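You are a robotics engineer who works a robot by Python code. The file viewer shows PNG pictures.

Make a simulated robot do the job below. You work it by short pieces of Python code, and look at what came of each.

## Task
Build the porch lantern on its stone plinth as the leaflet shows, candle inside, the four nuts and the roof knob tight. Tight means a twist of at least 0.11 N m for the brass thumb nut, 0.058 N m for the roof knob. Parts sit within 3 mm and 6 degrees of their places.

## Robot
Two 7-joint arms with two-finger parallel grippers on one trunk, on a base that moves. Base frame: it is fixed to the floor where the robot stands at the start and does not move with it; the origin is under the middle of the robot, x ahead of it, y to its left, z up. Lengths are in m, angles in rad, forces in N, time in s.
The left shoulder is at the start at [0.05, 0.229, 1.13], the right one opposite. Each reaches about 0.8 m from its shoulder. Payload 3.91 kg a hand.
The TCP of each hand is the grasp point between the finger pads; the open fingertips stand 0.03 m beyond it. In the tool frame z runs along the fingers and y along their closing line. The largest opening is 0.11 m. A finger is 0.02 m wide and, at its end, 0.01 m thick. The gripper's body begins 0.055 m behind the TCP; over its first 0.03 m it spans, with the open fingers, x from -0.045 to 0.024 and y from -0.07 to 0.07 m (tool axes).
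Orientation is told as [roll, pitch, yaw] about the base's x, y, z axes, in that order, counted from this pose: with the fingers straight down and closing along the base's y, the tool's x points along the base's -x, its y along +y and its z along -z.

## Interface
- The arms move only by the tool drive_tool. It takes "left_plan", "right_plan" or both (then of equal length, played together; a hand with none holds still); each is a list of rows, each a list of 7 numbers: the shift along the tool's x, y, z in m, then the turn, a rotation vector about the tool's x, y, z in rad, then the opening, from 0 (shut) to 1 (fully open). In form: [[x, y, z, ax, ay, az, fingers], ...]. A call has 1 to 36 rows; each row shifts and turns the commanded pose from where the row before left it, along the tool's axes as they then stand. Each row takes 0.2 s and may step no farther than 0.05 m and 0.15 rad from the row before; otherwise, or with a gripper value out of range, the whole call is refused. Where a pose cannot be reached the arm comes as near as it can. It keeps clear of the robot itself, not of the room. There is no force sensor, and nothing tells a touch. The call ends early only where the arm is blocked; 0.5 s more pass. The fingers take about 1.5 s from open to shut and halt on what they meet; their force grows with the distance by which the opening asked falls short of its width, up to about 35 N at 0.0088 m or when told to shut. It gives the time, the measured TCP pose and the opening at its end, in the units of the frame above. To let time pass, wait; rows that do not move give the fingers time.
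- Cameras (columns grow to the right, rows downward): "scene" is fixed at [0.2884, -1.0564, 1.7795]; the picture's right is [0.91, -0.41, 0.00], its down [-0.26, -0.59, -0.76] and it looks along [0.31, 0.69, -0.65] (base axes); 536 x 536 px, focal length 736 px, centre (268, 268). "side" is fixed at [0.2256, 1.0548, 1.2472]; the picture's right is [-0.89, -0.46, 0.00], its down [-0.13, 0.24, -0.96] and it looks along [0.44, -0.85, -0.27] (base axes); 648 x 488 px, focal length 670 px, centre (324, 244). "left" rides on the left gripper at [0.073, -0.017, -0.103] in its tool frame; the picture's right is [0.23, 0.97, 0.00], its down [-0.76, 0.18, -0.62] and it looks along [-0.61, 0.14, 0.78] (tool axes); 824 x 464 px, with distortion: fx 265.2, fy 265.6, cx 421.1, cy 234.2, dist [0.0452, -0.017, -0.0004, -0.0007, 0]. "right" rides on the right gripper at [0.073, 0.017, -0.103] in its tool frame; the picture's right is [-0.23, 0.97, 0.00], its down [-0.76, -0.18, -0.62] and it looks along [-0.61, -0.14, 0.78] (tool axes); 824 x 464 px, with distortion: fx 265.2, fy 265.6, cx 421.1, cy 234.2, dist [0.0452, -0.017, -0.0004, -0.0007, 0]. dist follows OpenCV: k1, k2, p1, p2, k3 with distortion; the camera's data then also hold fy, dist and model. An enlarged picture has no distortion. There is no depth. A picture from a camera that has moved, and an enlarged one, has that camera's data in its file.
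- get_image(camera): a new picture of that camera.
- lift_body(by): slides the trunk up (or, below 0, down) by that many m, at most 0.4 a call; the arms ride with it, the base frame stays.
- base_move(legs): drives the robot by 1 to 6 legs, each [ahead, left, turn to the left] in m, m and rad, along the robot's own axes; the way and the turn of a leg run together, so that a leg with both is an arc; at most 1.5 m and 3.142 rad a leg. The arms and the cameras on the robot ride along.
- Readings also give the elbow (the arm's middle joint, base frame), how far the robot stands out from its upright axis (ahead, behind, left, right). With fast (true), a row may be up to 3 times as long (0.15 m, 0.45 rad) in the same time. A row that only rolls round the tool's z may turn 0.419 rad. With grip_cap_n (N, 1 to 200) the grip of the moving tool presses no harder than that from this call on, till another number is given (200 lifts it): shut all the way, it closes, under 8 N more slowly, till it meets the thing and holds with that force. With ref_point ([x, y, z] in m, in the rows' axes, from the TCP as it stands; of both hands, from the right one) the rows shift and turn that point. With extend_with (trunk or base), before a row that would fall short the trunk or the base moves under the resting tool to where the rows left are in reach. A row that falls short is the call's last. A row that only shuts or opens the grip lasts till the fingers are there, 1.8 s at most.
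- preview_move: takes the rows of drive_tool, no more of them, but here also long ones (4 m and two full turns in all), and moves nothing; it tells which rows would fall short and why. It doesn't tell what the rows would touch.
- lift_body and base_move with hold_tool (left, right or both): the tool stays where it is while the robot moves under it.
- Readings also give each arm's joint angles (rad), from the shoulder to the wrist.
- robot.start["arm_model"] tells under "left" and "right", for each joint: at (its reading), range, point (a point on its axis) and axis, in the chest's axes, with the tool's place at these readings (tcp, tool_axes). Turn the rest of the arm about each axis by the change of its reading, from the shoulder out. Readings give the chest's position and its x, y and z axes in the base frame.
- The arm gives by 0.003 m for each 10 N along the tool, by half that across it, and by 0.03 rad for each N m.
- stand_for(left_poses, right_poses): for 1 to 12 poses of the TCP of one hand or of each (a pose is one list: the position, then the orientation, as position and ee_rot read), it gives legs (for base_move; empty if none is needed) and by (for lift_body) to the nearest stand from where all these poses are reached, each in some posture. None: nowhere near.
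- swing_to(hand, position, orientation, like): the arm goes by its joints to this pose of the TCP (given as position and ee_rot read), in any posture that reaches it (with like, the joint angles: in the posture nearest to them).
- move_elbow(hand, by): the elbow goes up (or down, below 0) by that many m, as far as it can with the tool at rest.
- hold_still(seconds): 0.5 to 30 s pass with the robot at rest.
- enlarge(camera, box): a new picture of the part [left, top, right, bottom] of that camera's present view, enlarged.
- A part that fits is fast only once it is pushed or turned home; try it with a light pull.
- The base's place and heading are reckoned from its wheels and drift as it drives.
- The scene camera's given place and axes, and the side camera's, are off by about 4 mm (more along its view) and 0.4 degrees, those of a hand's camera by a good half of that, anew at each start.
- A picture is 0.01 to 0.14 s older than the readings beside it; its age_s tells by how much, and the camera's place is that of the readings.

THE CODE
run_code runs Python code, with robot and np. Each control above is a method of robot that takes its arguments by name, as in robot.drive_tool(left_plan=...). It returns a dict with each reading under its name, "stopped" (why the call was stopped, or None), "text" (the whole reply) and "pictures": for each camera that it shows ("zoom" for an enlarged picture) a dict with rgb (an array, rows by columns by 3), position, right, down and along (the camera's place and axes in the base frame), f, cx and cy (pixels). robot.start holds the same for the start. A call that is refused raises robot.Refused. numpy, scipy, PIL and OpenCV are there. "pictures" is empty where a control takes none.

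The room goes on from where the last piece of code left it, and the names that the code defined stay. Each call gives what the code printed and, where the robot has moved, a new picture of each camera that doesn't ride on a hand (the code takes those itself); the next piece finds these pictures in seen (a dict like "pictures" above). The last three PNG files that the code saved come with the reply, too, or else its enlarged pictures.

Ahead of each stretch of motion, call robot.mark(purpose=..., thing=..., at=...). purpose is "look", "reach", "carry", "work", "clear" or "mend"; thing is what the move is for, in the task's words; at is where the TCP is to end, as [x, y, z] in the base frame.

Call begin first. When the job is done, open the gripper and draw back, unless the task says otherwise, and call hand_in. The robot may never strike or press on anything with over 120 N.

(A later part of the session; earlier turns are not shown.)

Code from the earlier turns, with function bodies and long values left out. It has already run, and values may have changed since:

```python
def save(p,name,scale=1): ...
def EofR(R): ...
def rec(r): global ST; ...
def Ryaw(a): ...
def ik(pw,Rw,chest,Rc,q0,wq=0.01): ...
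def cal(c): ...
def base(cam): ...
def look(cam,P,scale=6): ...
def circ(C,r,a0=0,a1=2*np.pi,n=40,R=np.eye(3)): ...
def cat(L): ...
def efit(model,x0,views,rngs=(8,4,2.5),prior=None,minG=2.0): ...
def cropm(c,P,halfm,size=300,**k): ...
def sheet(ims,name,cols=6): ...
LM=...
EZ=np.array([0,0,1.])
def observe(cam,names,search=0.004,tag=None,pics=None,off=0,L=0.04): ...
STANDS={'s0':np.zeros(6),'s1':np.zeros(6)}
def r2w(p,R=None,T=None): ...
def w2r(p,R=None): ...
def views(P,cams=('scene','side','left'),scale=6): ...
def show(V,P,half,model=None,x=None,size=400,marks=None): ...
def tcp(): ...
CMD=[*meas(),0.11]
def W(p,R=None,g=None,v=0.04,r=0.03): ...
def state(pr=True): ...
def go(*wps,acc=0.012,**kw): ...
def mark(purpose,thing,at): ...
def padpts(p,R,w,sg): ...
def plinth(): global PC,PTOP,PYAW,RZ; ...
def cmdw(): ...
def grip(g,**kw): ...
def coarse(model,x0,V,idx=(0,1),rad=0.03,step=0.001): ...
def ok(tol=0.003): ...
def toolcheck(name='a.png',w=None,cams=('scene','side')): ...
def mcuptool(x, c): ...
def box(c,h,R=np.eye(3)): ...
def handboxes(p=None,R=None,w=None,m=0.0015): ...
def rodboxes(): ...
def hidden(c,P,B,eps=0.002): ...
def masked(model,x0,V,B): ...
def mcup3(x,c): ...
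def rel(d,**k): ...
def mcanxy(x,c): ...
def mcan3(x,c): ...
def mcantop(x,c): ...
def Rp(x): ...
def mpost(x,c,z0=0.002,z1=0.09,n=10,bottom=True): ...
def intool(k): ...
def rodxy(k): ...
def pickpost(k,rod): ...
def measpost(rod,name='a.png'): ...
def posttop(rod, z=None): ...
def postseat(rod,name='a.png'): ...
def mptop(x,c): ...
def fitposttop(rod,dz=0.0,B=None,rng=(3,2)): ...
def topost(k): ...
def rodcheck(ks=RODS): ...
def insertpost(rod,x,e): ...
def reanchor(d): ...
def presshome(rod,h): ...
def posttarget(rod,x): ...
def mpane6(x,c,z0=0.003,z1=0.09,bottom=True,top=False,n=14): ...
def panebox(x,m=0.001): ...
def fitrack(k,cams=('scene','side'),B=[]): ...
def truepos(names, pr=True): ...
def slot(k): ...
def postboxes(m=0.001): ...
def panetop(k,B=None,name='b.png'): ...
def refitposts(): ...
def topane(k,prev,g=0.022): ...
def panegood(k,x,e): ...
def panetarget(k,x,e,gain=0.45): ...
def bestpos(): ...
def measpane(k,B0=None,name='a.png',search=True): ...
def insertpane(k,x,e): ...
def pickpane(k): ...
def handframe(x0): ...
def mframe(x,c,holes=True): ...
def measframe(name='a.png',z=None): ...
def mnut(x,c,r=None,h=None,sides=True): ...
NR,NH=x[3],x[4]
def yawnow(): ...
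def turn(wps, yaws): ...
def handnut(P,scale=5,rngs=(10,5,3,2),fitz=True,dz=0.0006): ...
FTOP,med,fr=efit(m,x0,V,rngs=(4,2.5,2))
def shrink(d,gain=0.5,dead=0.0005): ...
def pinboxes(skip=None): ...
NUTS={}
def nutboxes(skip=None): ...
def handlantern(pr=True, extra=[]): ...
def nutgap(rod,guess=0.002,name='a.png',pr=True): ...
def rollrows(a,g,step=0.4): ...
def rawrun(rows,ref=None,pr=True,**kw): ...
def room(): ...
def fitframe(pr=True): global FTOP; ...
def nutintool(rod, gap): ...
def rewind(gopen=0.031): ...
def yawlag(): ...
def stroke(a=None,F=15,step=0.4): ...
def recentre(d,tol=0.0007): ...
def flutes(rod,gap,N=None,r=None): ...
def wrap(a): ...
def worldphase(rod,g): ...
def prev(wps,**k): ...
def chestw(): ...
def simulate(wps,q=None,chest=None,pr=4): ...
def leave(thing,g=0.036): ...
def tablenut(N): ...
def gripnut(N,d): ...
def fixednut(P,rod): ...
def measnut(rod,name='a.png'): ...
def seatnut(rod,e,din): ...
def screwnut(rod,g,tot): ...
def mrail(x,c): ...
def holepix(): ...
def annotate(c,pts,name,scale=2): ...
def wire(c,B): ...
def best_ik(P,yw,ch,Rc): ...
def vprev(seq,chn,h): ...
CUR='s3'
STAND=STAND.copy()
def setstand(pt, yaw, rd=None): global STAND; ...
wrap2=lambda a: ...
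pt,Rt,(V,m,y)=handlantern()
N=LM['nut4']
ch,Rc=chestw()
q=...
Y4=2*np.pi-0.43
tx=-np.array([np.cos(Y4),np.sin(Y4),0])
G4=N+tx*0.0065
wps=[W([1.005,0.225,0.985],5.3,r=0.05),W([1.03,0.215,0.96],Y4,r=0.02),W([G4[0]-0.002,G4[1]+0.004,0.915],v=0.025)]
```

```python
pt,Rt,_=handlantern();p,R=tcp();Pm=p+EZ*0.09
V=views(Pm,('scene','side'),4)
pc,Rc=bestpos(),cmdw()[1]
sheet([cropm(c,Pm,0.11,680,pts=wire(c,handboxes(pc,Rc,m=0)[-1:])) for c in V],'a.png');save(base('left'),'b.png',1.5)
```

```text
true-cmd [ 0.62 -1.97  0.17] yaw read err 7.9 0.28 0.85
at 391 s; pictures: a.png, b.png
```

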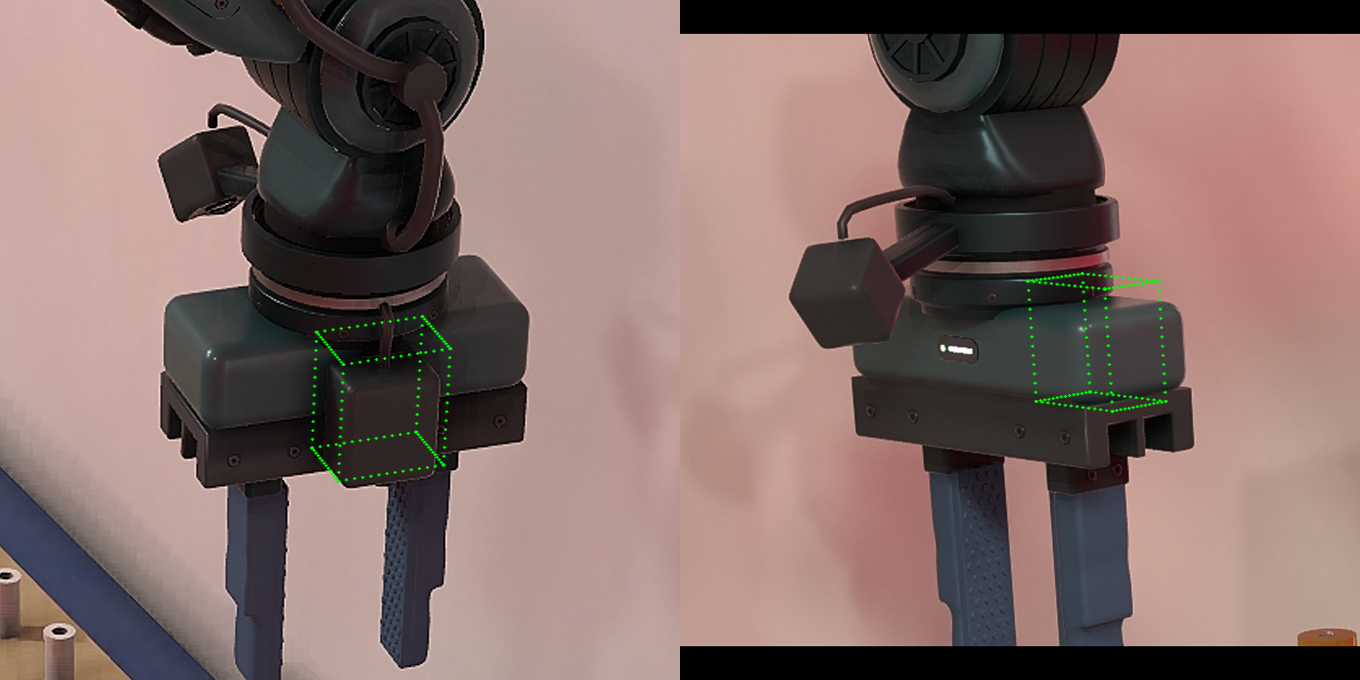

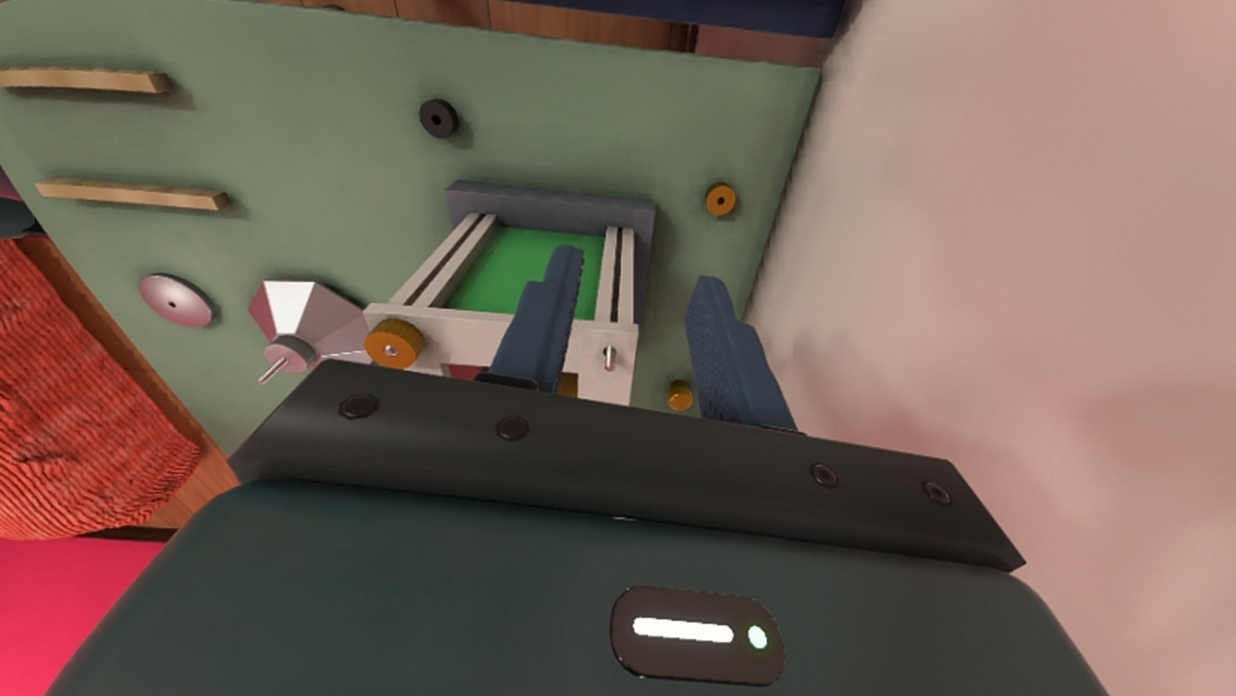

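```python
K=np.array([1.044,0.004,0.80]);RF=np.array([0.693,0.038,0.82])
KP={}
for k,P,s in[('knob',K,6),('roof',RF,4),('disc',LM['disc'],6),('nut4',N,6),('spacer',LM['spacer'],6)]:
    KP[k]=[cal(look('left',P,s))]
sheet([cropm(KP[k][0],P,hw,440,label=k) for k,P,hw in[('knob',K,0.035),('roof',RF,0.075),('disc',LM['disc'],0.04),('nut4',N,0.03),('spacer',LM['spacer'],0.025)]],'b.png',3)
n,ims=observe('left',['nut4','spacer','disc'],0.005,tag=CUR)
go(*wps);d,fr=tablenut(N)
Pm=tcp()[0]+EZ*0.05;V=views(Pm,('scene','side'),3);sheet([cropm(c,Pm,0.14,600) for c in V],'c.png')
```

```text
left nut4 [-2.6   0.75  0.  ] r 2.83 0.04 1.0
left spacer [-1.49  0.38  0.  ] r 2.97 0.06 1.0
left disc [-1.01  0.7   0.  ] r 2.92 0.03 1.0
t 393.7 tcp [1.0355 0.2082 0.9139] rpy [-0.0007  0.0039 -0.431 ] | off cmd mm [ 0.39  0.4  -1.05] mrad [ 1.   3.9 -1. ] rd [-0.2  2.4  0.3] grip 0.0413 q [-0.49  1.89 -1.06  0.88 -0.    0.98  2.6 ] chest z 1.1904
nut from tool [   7.15   -6.19 -123.52] in tool [ -9.57  -2.55 123.48] 0.49 0.99
at 394 s; pictures: scene, side, b.png, a.png, c.png
```

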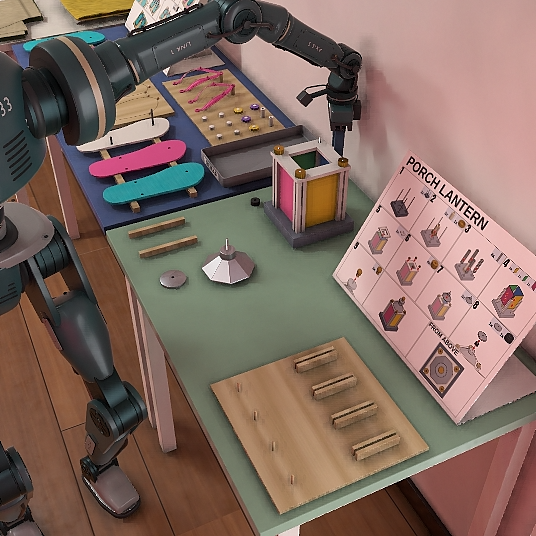

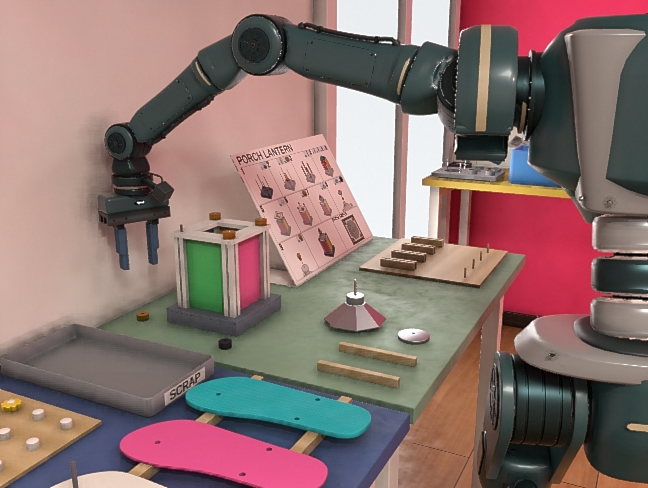

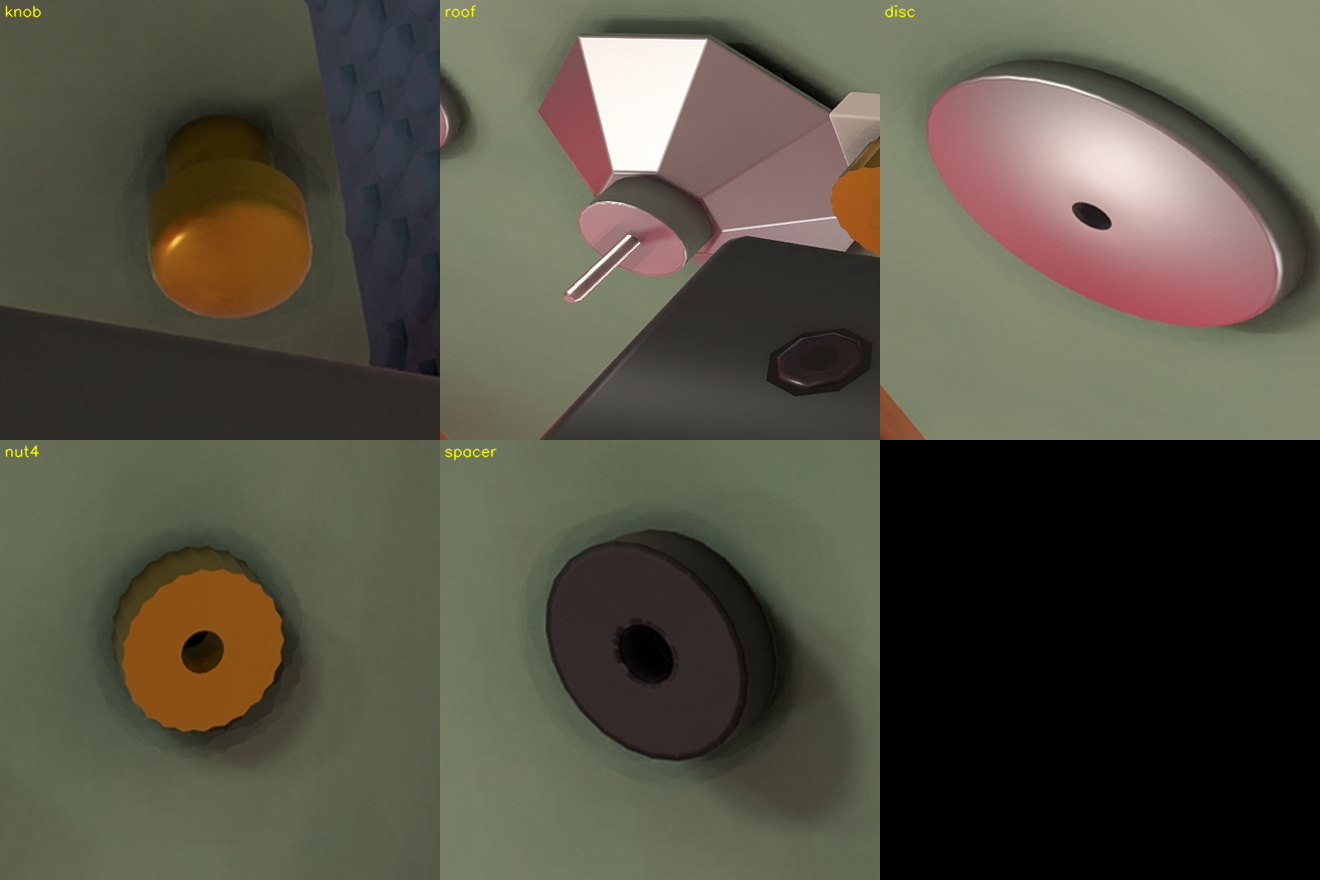

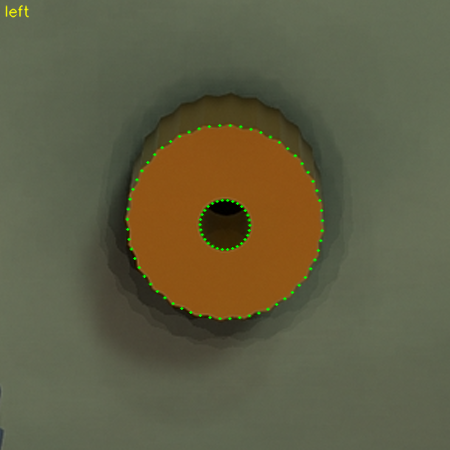

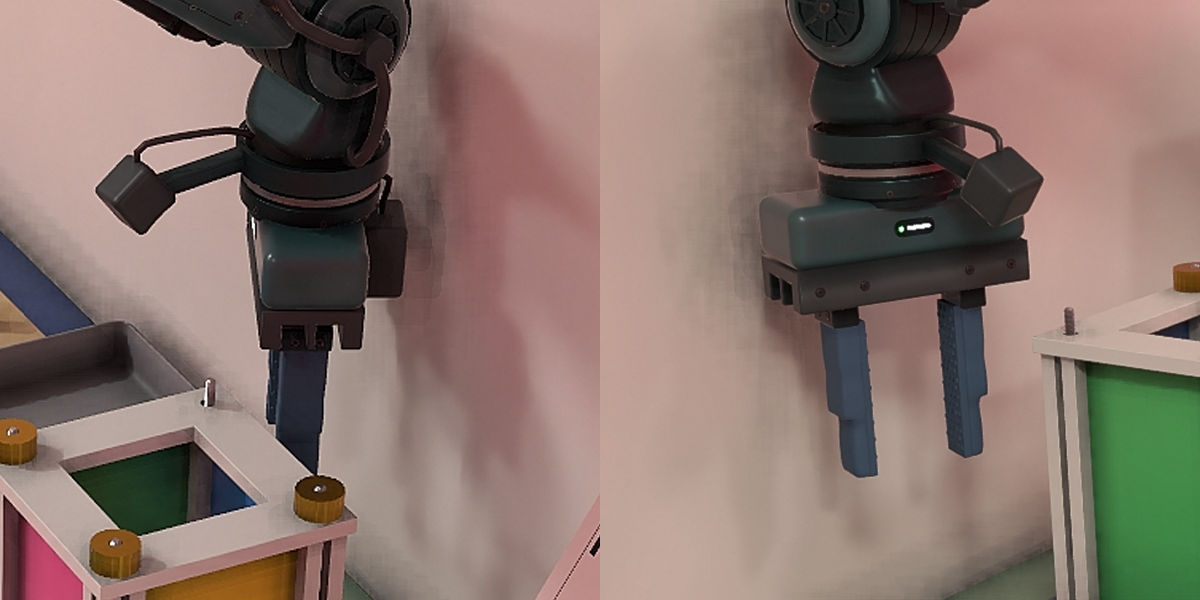

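```python
want=-tx*0.0062;p0=cmdw()[0];goal=p0+np.r_[(d-want)[:2],d[2]+0.025]
wps=[W(goal+EZ*0.03,v=0.02,r=0.01),W(goal,v=0.012)];print(prev(wps));go(*wps,acc=0.008);ok(0.006)
d,fr=tablenut(N);print((d-want)*1000)
Pm=tcp()[0]+EZ*0.09;V=views(Pm,('scene','side'),3);sheet([cropm(c,Pm,0.14,600) for c in V],'c.png')
```

```text
(8, 'every row is in reach')
t 395.7 tcp [1.0371 0.2031 0.8149] rpy [-0.0039  0.0049 -0.43  ] | off cmd mm [ 0.53 -1.08 -1.56] mrad [-1.5  6.1 -0. ] rd [-1.3  2.1  0.2] grip 0.0413 q [-0.51  1.47 -0.34  0.63 -0.86  1.04  2.86] chest z 1.1904
nut from tool [  5.38  -1.49 -24.73] in tool [-5.63  0.98 24.7 ] 0.69 0.71
[ -0.2566   1.0924 -24.7284]
at 396 s; pictures: scene, side, a.png, c.png
```

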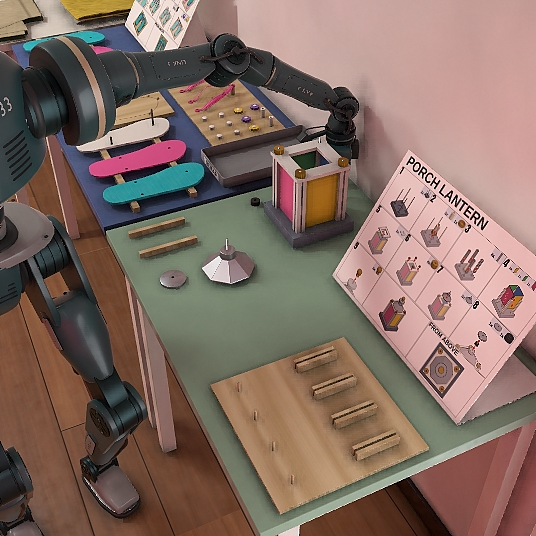

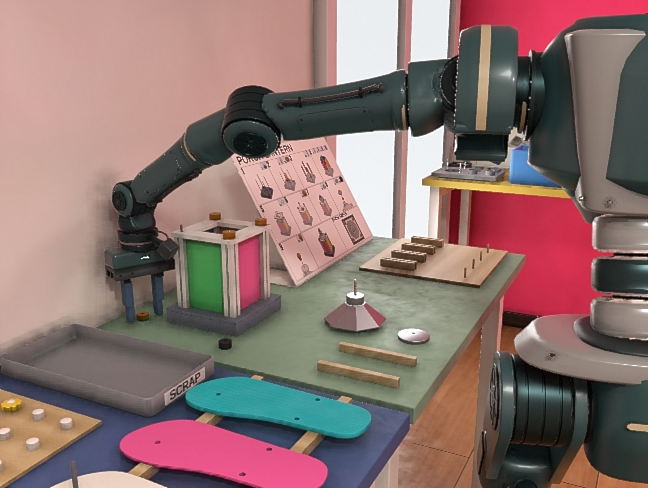

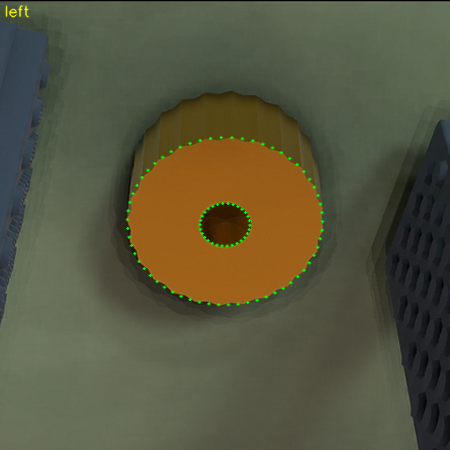

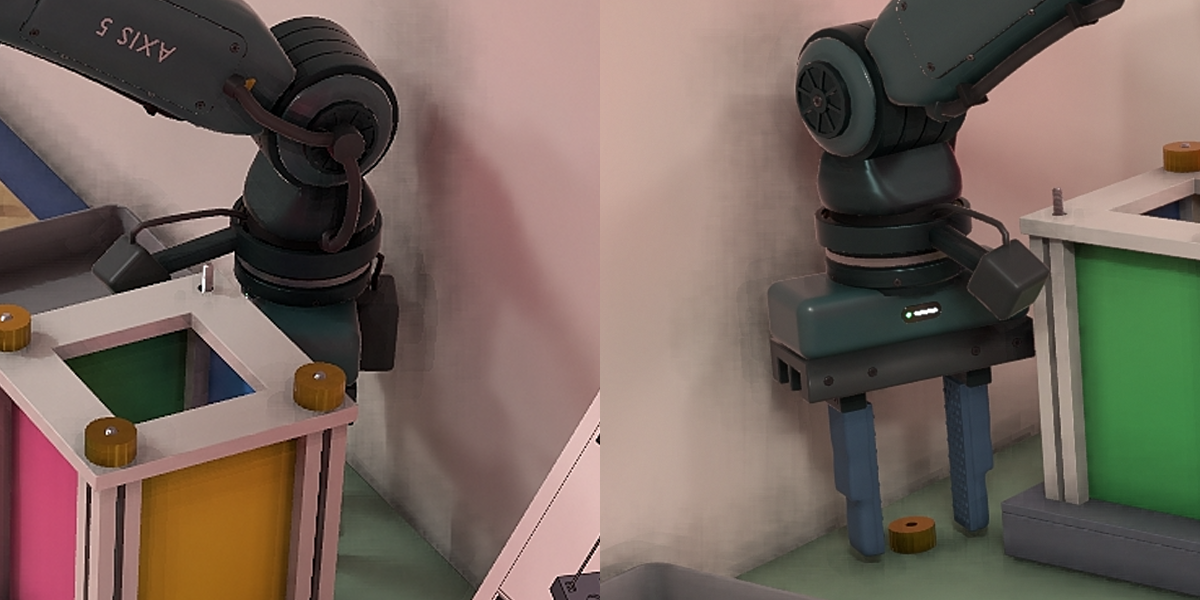

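```python
go(rel([0,0.0005,d[2]+0.0208],v=0.004),acc=0.004);d,fr=tablenut(N);assert np.linalg.norm((d-want)[:2])<0.002
grip(0.0,grip_cap_n=15);assert 0.019<ST['left_grip_width']<0.024
NZ=-d[2];d,fr=tablenut(N)
V=views(N,('side',));sheet(show(V,N,0.03,size=500,marks=np.vstack([padpts(bestpos(),cmdw()[1],ST['left_grip_width']/2,s)[0] for s in(-1,1)])),'b.png')
```

```text
t 396.4 tcp [1.0367 0.2048 0.8121] rpy [-0.0027  0.0038 -0.4302] | off cmd mm [ 0.15  0.1  -0.43] mrad [-0.8  4.6 -0.2] rd [ 0.3 -0.6 -0.4] grip 0.0413 q [-0.45  1.45 -0.35  0.6  -0.91  1.05  2.86] chest z 1.1904
nut from tool [  5.15  -2.28 -21.21] in tool [-5.71  0.13 21.19] 0.68 0.7
t 398.1 tcp [1.0374 0.2043 0.8117] rpy [-0.0007  0.0035 -0.4301] | off cmd mm [ 0.83 -0.45 -0.88] mrad [ 0.8  3.5 -0.1] rd [-0.7 -0.5  0.1] grip 0.0206 q [-0.46  1.45 -0.35  0.61 -0.91  1.05  2.86] chest z 1.1904
nut from tool [  5.17  -2.72 -21.13] in tool [-5.91 -0.3  21.11] 0.72 0.66
at 398 s; pictures: scene, side, a.png, b.png
```

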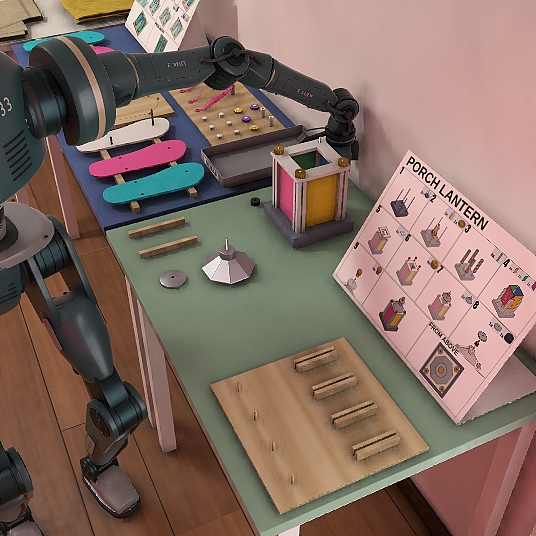

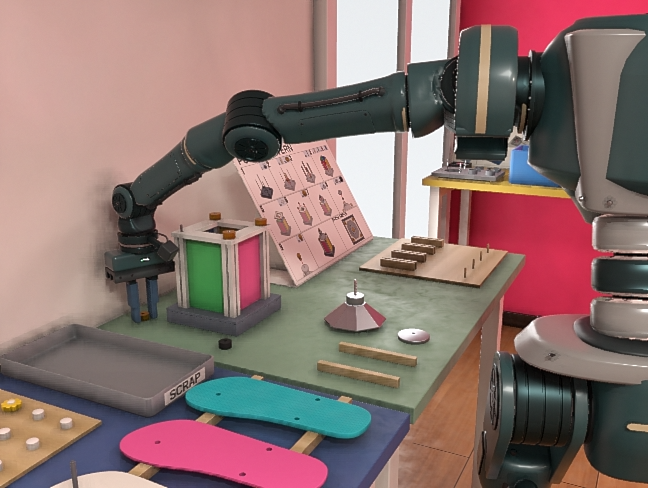

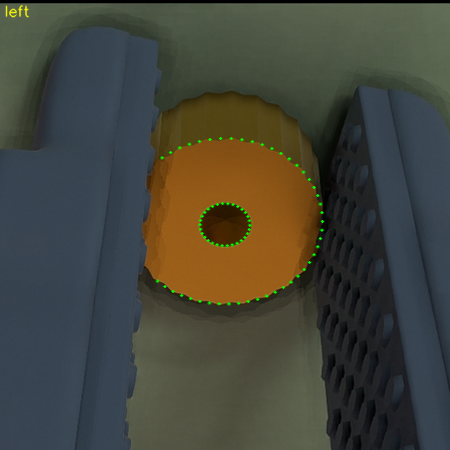

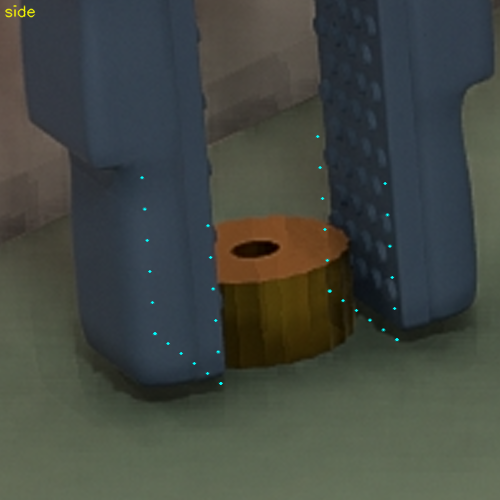

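```python
rod='rodB';yw=5.25;NZ=0.0211
T=np.r_[rodxy(rod)+(Ryaw(yw)@[0.0059,0.0003,0])[:2],RZ+0.004+0.011+NZ];p0=cmdw()[0]
wps=[W(p0+[-0.001,0.002,0.03],v=0.015,r=0.01),W([p0[0]-0.002,p0[1]+0.004,0.94],v=0.035,r=0.01),W([1.025,0.205,T[2]+0.022],Y4-0.1,r=0.03),W(T+EZ*0.022,yw,r=0.012),W(T,v=0.008)]
print(prev(wps));mark('carry','brass thumb nut',T-EZ*0.013);go(*wps);e,din,fr=measnut(rod)
```

```text
(15, 'every row is in reach')
t 401.5 tcp [0.9661 0.1742 0.9972] rpy [-0.0018  0.0055 -1.0292] | off cmd mm [0.67 0.16 1.81] mrad [3.8 4.4 4. ] rd [-0.6  0.5 -2.5] grip 0.0205 q [-0.24  2.28 -1.25  1.41 -0.01  0.85  2.06] chest z 1.1904
nut in tool [-0.69 -1.89 21.1 ] | bottom-tip by readings [-3.93  3.93  4.39] by fixed [-1.95  2.77  5.32] 0.9
at 401 s; pictures: scene, side, a.png
```

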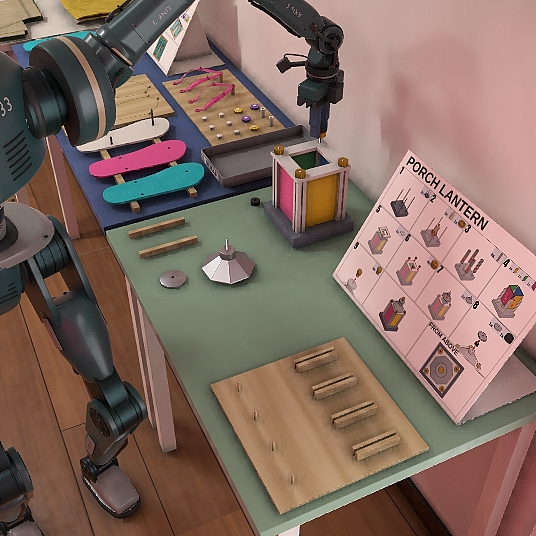

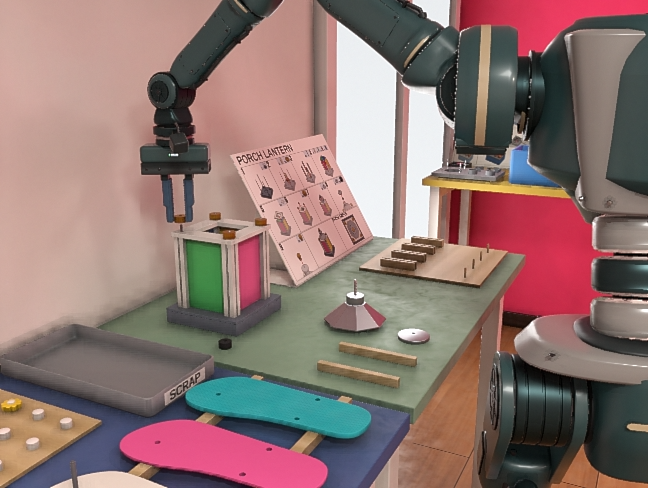

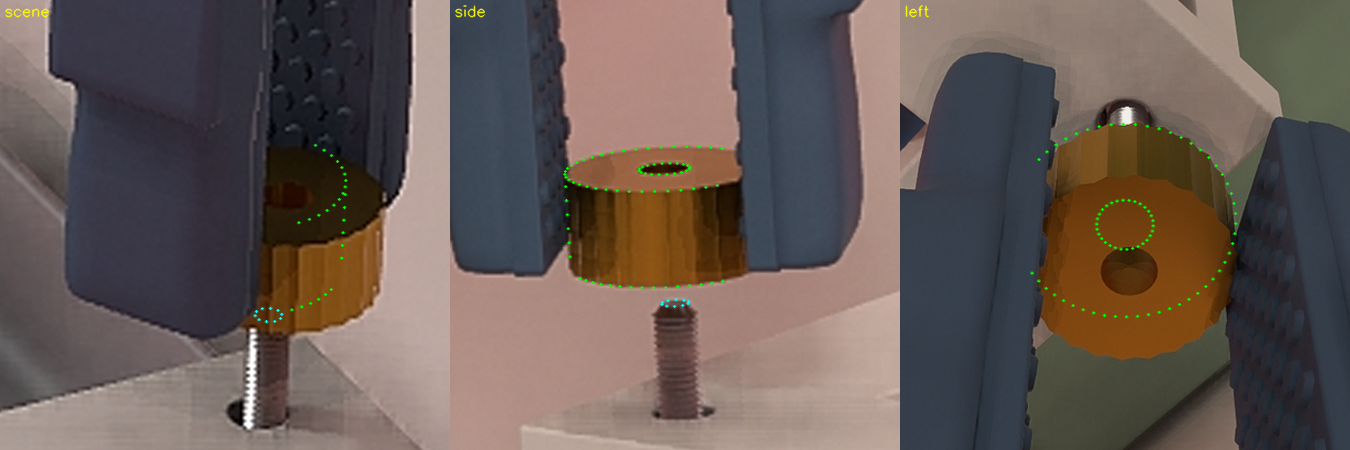

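```python
def measnut(rod,name='a.png',off=(-0.0059,-0.0003)):
    p,R=tcp();P=bestpos()-EZ*NZ+R@[off[0],off[1],0];d0=p-bestpos();c=cal(look('left',P+d0,5))
    m=masked(lambda x,c:cat([circ(x[:3],NR,n=60),circ(x[:3],0.00277,n=30)]),P+d0,[c],handboxes(m=0.001));x0=coarse(m,P+d0,[c],rad=0.002,step=0.0004)
    y,med,fr=efit(m,x0,[c],rngs=(5,4,3),prior=[1,1,1e-6]);d=y-p;im=cropm(c,y,0.022,450,pts=m(y,c)[0],label='left')
    tip=np.r_[rodxy(rod),RZ];x,fr2,ims=fixednut(bestpos()+d,rod)
    print('nut in tool',(R.T@d*1000).round(2),'| bottom-tip by readings',((bestpos()+d-EZ*NH-tip)*1000).round(2),'by fixed',((x-EZ*NH-tip)*1000).round(2),round(fr2,2))
    sheet(ims+[im],name);return x-EZ*NH-tip,R.T@d,fr2
e,din,fr=measnut(rod)
```

```text
nut in tool [-5.83 -0.32 21.1 ] | bottom-tip by readings [0.07 0.34 4.35] by fixed [ 1.12 -0.75  4.22] 0.97
at 401 s; pictures: a.png
```

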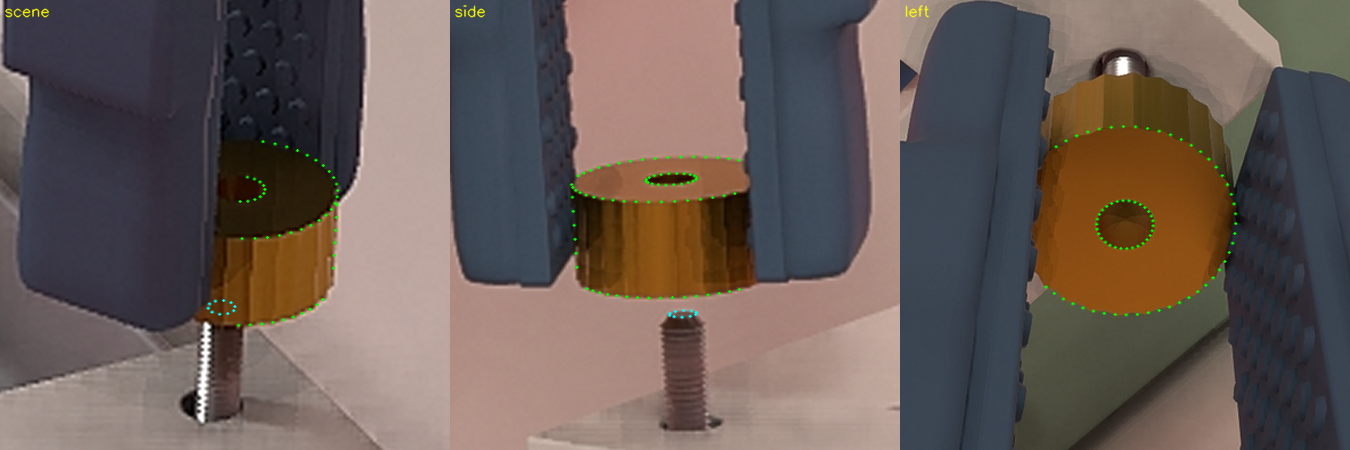

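```python
for it in range(2):
    if np.linalg.norm(e[:2])<0.001: break
    go(rel(np.r_[-shrink(e[:2]),-max(e[2]-0.002,0)],v=0.003),acc=0.003);e,din,fr=measnut(rod)
assert np.linalg.norm(e[:2])<0.0011
go(rel(np.r_[-shrink(e[:2]),-e[2]-0.0035],v=0.003),acc=0.003)
g=nutgap(rod,0.0089,name='b.png');assert g<0.0105
go(rel([0,0,-(g-0.00335)-0.0022],v=0.003),acc=0.003)
g=nutgap(rod,0.0033,name='b.png');assert 0.0025<g<0.004
print(room())
```

```text
t 402.3 tcp [0.9631 0.1743 0.9923] rpy [-0.0029  0.0046 -1.029 ] | off cmd mm [-1.67 -0.21 -0.92] mrad [2.5 4.9 4.2] rd [1.3 1.3 0.1] grip 0.0205 q [-0.24  2.27 -1.25  1.42 -0.01  0.84  2.06] chest z 1.1904
nut in tool [-5.84 -0.31 21.1 ] | bottom-tip by readings [-1.34  0.8   1.41] by fixed [-0.18 -0.31  1.3 ] 0.96
t 403.1 tcp [0.9638 0.1738 0.9886] rpy [-0.0033  0.0039 -1.0297] | off cmd mm [-1.   -0.81  0.22] mrad [1.7 4.8 3.5] rd [ 1.3  1.2 -0.7] grip 0.0205 q [-0.25  2.27 -1.24  1.41 -0.02  0.83  2.06] chest z 1.1904
gap mm 9.52 xy [-0.09 -0.26] 0.15 0.96
t 404.4 tcp [0.964  0.1744 0.9822] rpy [ 0.0003  0.0033 -1.0287] | off cmd mm [-0.78 -0.22  2.19] mrad [3.  1.4 4.5] rd [ 0.8  1.5 -0.3] grip 0.0202 q [-0.25  2.25 -1.24  1.41 -0.02  0.82  2.06] chest z 1.1905
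gap mm 3.29 xy [ 0.1  -0.02] 0.19 0.95
(np.float64(4.958), np.float64(-0.8420000000000001))
at 404 s; pictures: scene, side, a.png, b.png
```

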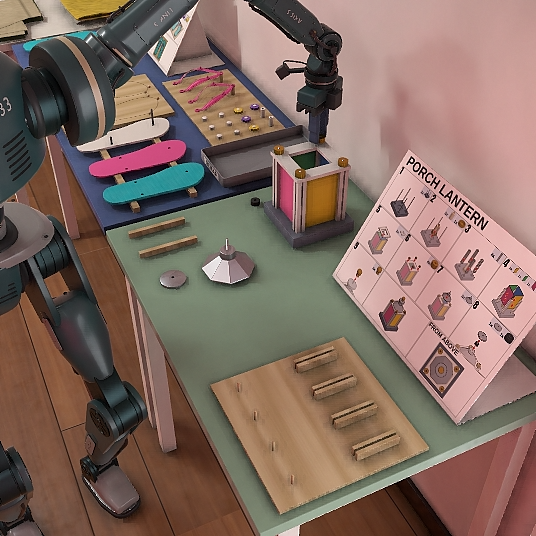

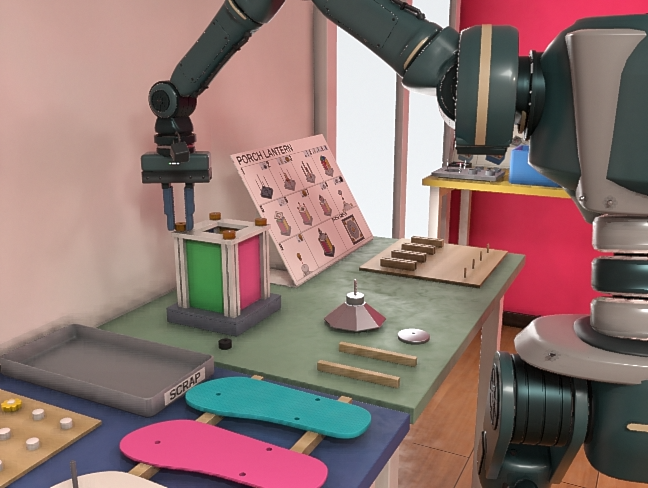

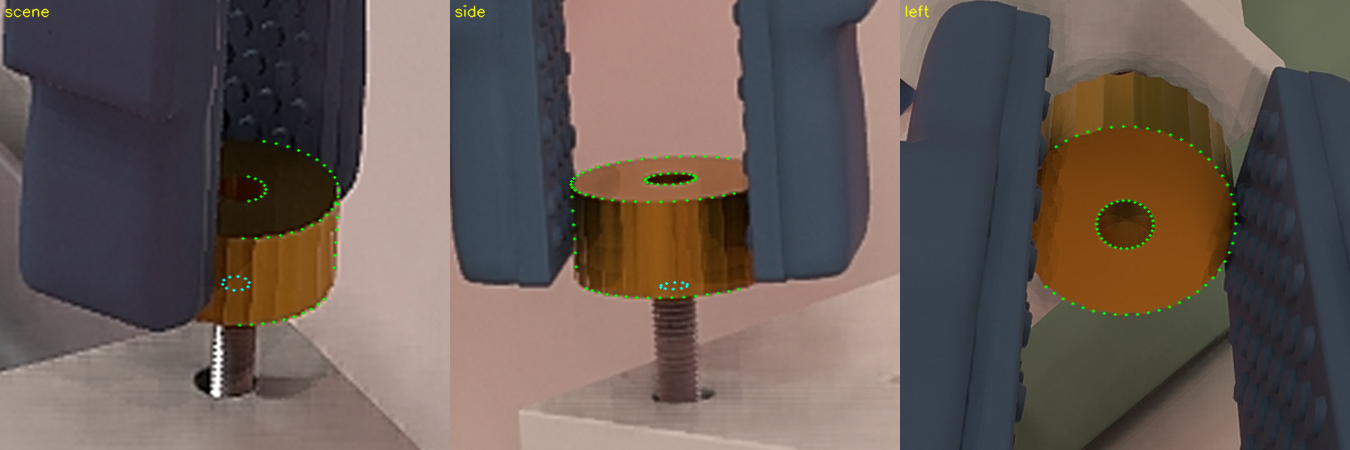

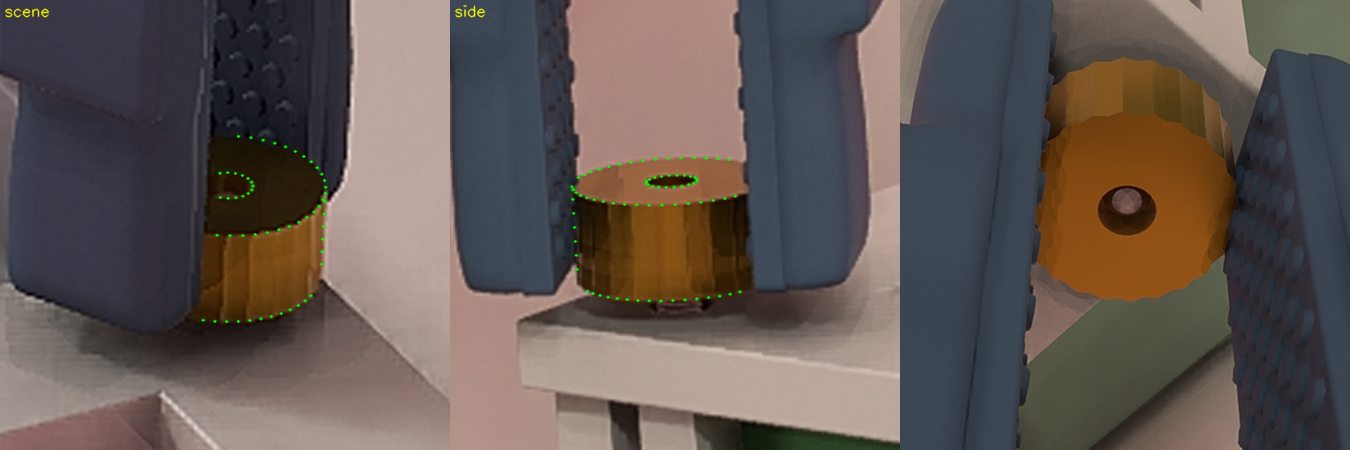

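```python
NUTS[rod]=1;mark('work','brass thumb nut',cmdw()[0]);a=room()[0]-0.05
rawrun(rollrows(a,0.0,0.3),ref=[din[0],din[1]*0.5,0.025]);g1=nutgap(rod,g-0.0007);assert g-g1>0.0003
g=g1;tot=a
```

```text
t 408.4 tcp [0.9626 0.1674 0.9802] rpy [-0.0026 -0.0052  0.34  ] | off cmd mm [ 0.45 -0.33  0.19] mrad [-0.7 -5.8 -2. ] rd [-0.3  0.1  1.3] grip 0.0199 q [ 0.74  2.09 -1.36  1.44 -1.08  1.12 -2.22] chest z 1.1902
gap mm 2.61 xy [ 0.12 -0.06] 0.19 0.97
at 408 s; pictures: scene, side, a.png
```

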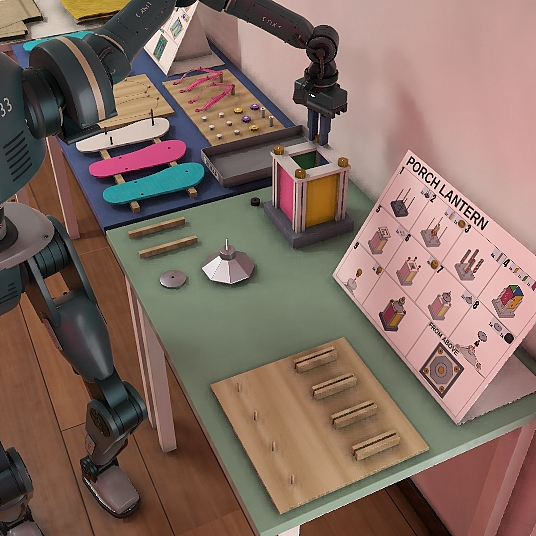

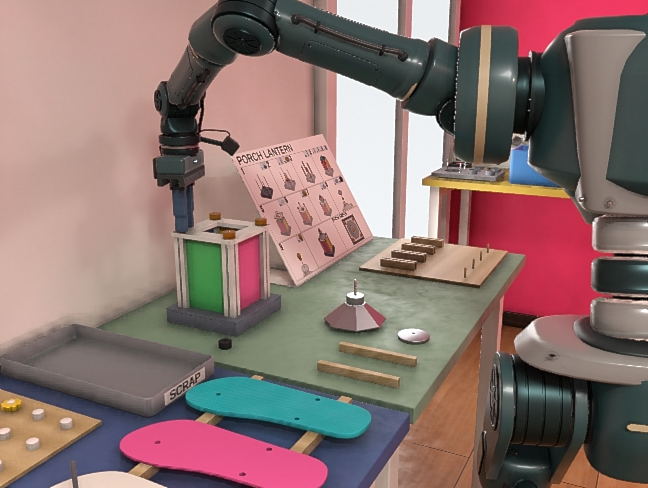

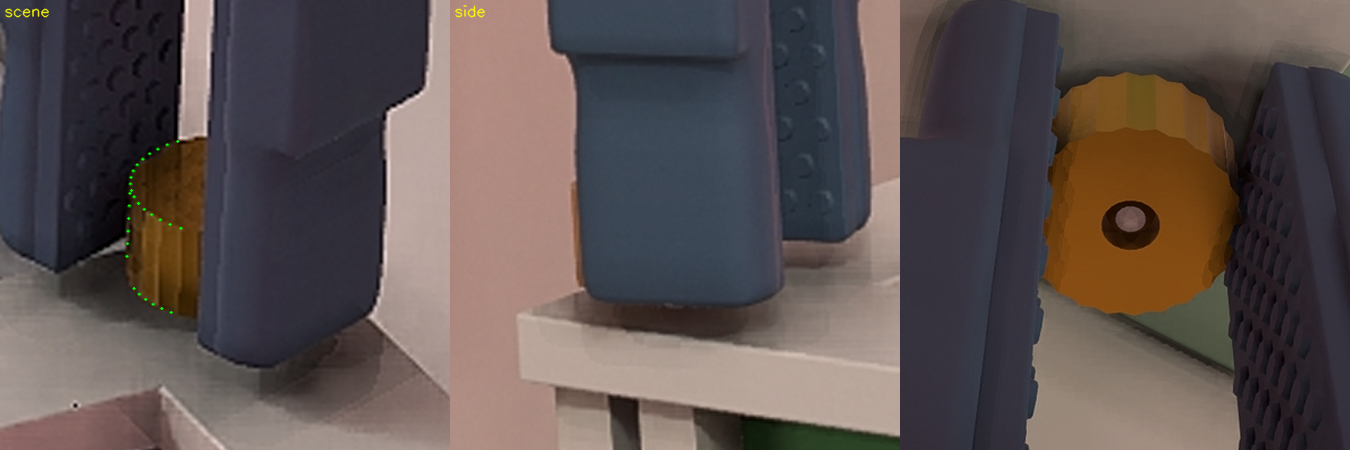

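```python
print(ST["left joints allow a turn about the tool's z of"])
go_=0.031/0.11;S_=5.75
rawrun([[0,0,0,0,0,0,go_],[din[0]*0.5,0,0,0,0,-0.03,go_],[din[0]*0.5,0,0,0,0,-0.1,go_]]+rollrows(-(S_-0.13),0.031))
def centre_check():
    global g
    g=nutgap(rod,g,name='b.png');d,im=nutintool(rod,g);print('nut from tool',(d*1000).round(2),'tips over frame',round((bestpos()[2]-0.03-FTOP[2])*1000,1));assert np.linalg.norm(d[:2])<0.0025;recentre(d,0.0009)
centre_check()
while tot+S_<27.3:
    stroke(S_);tot+=S_;g=nutgap(rod,max(g-0.0007,0.0001));print('total',tot,'lag',yawlag())
    rawrun([[0,0,0,0,0,0,go_]]+rollrows(-S_,0.031));centre_check()
a=min(max(27.4-tot,(g-0.0001)/0.0008*2*np.pi+1.8),S_);stroke(a,26,0.3);g=nutgap(rod,0.0001);w1=worldphase(rod,g);print('last',a,'lag',yawlag())
rawrun(rollrows(0.11,0.0,0.06));w2=worldphase(rod,g);t=wrap(w1-w2);print('lag',yawlag(),'nut turned',round(t,3))
```

```text
[ 0.873 -6.283]
t 412.9 tcp [0.9668 0.1704 0.9805] rpy [ 0.0061  0.0014 -0.1869] | off cmd mm [-0.75  0.66  0.44] mrad [6.3 0.3 4.3] rd [ 1.2 -0.   1.1] grip 0.0308 q [-0.45  2.29 -1.23  1.41  0.25  0.83  2.74] chest z 1.1899
gap mm 2.66 xy [ 0.1  -0.08] 0.13 0.97
nut from tool [  0.51  -0.71 -20.14] tips over frame 3.7
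t 417.3 tcp [0.969  0.1691 0.9798] rpy [ 0.0015 -0.005   0.3384] | off cmd mm [ 1.45 -0.69 -0.26] mrad [ 3.1 -4.2 -3.6] rd [-0.6  1.5 -0.1] grip 0.02 q [ 0.74  2.07 -1.36  1.41 -1.08  1.13 -2.24] chest z 1.1898
gap mm 1.97 xy [ 0.11 -0.07] 0.26 0.93
total 10.658000000000001 lag [-3.6 -2.9]
t 421.3 tcp [0.9671 0.1696 0.9798] rpy [-0.0007  0.0004 -0.1855] | off cmd mm [-0.48 -0.16 -0.2 ] mrad [-0.6  0.5  5.7] rd [0.7 0.4 0.8] grip 0.0307 q [-0.44  2.29 -1.24  1.4   0.25  0.83  2.74] chest z 1.1888
gap mm 1.94 xy [ 0.12 -0.07] 0.18 0.94
nut from tool [  0.43  -0.23 -20.48] tips over frame 3.3
t 425.8 tcp [0.9684 0.1704 0.9792] rpy [ 0.0007 -0.0055  0.3371] | off cmd mm [ 0.85  0.7  -0.84] mrad [ 2.5 -4.9 -4.9] rd [-0.3  0.1  0.9] grip 0.0201 q [ 0.74  2.08 -1.36  1.41 -1.08  1.13 -2.24] chest z 1.189
gap mm 1.27 xy [ 0.15 -0.14] 0.3 0.88
total 16.408 lag [-4.9 -2.9]
t 429.8 tcp [0.9669 0.1689 0.9806] rpy [ 0.0054  0.0001 -0.1846] | off cmd mm [-0.71 -0.87  0.62] mrad [ 5.3 -0.9  6.6] rd [-0.   2.  -0.4] grip 0.0308 q [-0.45  2.29 -1.23  1.41  0.24  0.83  2.74] chest z 1.1896
gap mm 1.25 xy [ 0.13 -0.11] 0.14 0.96
nut from tool [  0.92  -0.55 -21.27] tips over frame 3.4
t 430.0 tcp [0.9681 0.1695 0.9807] rpy [ 0.0048 -0.0004 -0.1884] | off cmd mm [-0.    0.02  0.65] mrad [ 4.6 -1.3  2.8] rd [-1.   1.3 -0.3] grip 0.0308 q [-0.45  2.29 -1.23  1.4   0.24  0.83  2.74] chest z 1.1896
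t 434.4 tcp [0.969  0.1699 0.9794] rpy [-0.0006 -0.0053  0.3425] | off cmd mm [ 0.93  0.48 -0.57] mrad [ 1.2 -5.2  0.5] rd [ 0.1 -0.6  0.7] grip 0.02 q [ 0.75  2.07 -1.36  1.41 -1.09  1.13 -2.23] chest z 1.1879
gap mm 0.54 xy [ 0.1 -0. ] 0.32 0.87
total 22.158 lag [0.5 0.1]
t 438.5 tcp [0.9675 0.1698 0.9799] rpy [ 0.0023 -0.0016 -0.1899] | off cmd mm [-0.59  0.36 -0.11] mrad [ 1.9 -2.   1.3] rd [0.2 1.8 0. ] grip 0.031 q [-0.43  2.28 -1.23  1.41  0.22  0.82  2.75] chest z 1.1899
gap mm 0.54 xy [ 0.13 -0.08] 0.16 0.98
nut from tool [  0.5   -0.82 -21.73] tips over frame 3.2
t 438.8 tcp [0.9681 0.1698 0.979 ] rpy [ 0.0041 -0.0023 -0.1935] | off cmd mm [-0.22  0.73 -1.02] mrad [ 3.5 -3.  -2.3] rd [-0.6  1.4  1.1] grip 0.031 q [-0.43  2.28 -1.23  1.41  0.22  0.82  2.75] chest z 1.1899
t 443.8 tcp [0.9693 0.1709 0.9803] rpy [-0.0004 -0.0004  0.8534] | off cmd mm [0.97 1.81 0.27] mrad [ 0.  -0.5  3.4] rd [-1.7 -1.3 -0.7] grip 0.0205 q [ 0.71  2.07 -1.35  1.4  -1.05  1.12 -1.74] chest z 1.1892
gap mm 0.0 xy [ 0.3  -0.04] 0.19 0.92
last 5.241999999999997 lag [3.4 3.1]
t 444.7 tcp [0.9684 0.1699 0.9798] rpy [-0.0005 -0.0025  0.7438] | off cmd mm [ 0.09  0.87 -0.18] mrad [ 1.3 -2.2  3.8] rd [-1.3 -0.9 -0.2] grip 0.0207 q [ 0.72  2.07 -1.35  1.4  -1.06  1.13 -1.84] chest z 1.1892
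lag [3.8 3.1] nut turned 0.017
at 445 s; pictures: scene, side, b.png, a.png
```

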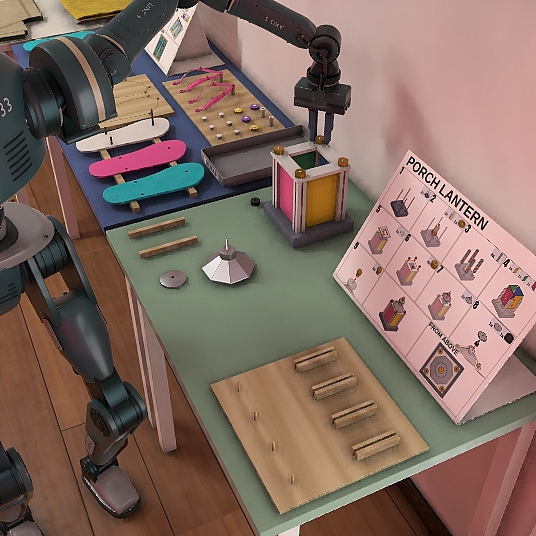

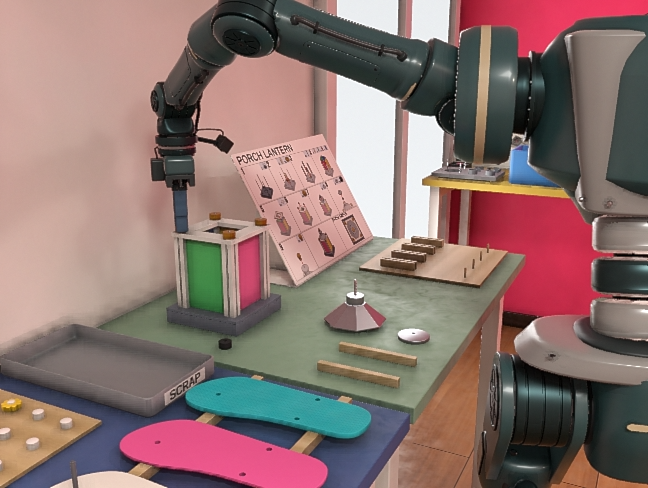

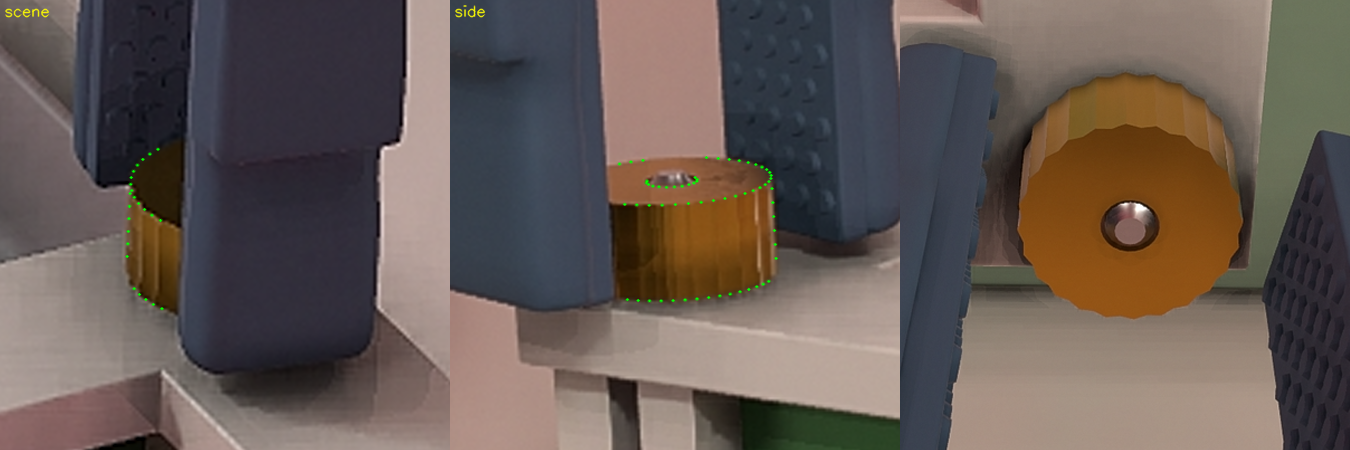

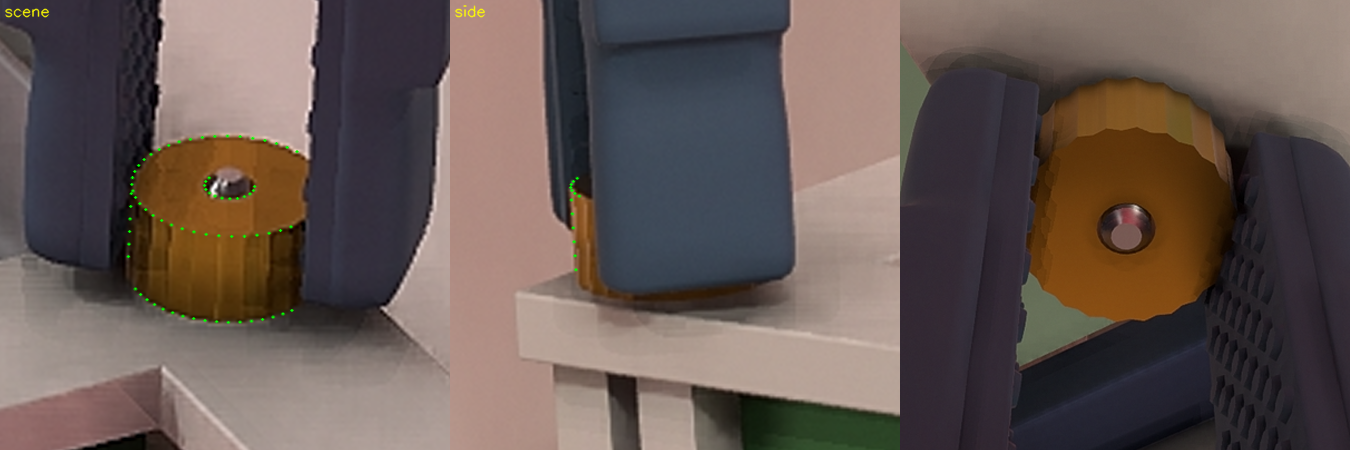

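```python
leave('brass thumb nut')
RF=np.array([0.693,0.038,0.81]);VR=views(RF,('scene','side'),6)
def enh(im,gam=0.55): return np.clip((im/255.)**gam*290-10,0,255).astype(np.uint8)
sheet([enh(cropm(c,RF,0.068,760)) for c in VR],'a.png')
sheet([enh(cropm(KP['roof'][0],RF,0.075,760))],'b.png')
```

```text
t 445.2 tcp [0.9684 0.1698 0.9798] rpy [-0.0007 -0.0023  0.7435] | off cmd mm [ 0.1   0.74 -0.19] mrad [ 1.1 -2.2  3.5] rd [-1.  -1.5 -0. ] grip 0.036 q [ 0.72  2.07 -1.35  1.4  -1.06  1.13 -1.84] chest z 1.1892
at 445 s; pictures: scene, side, a.png, b.png
```

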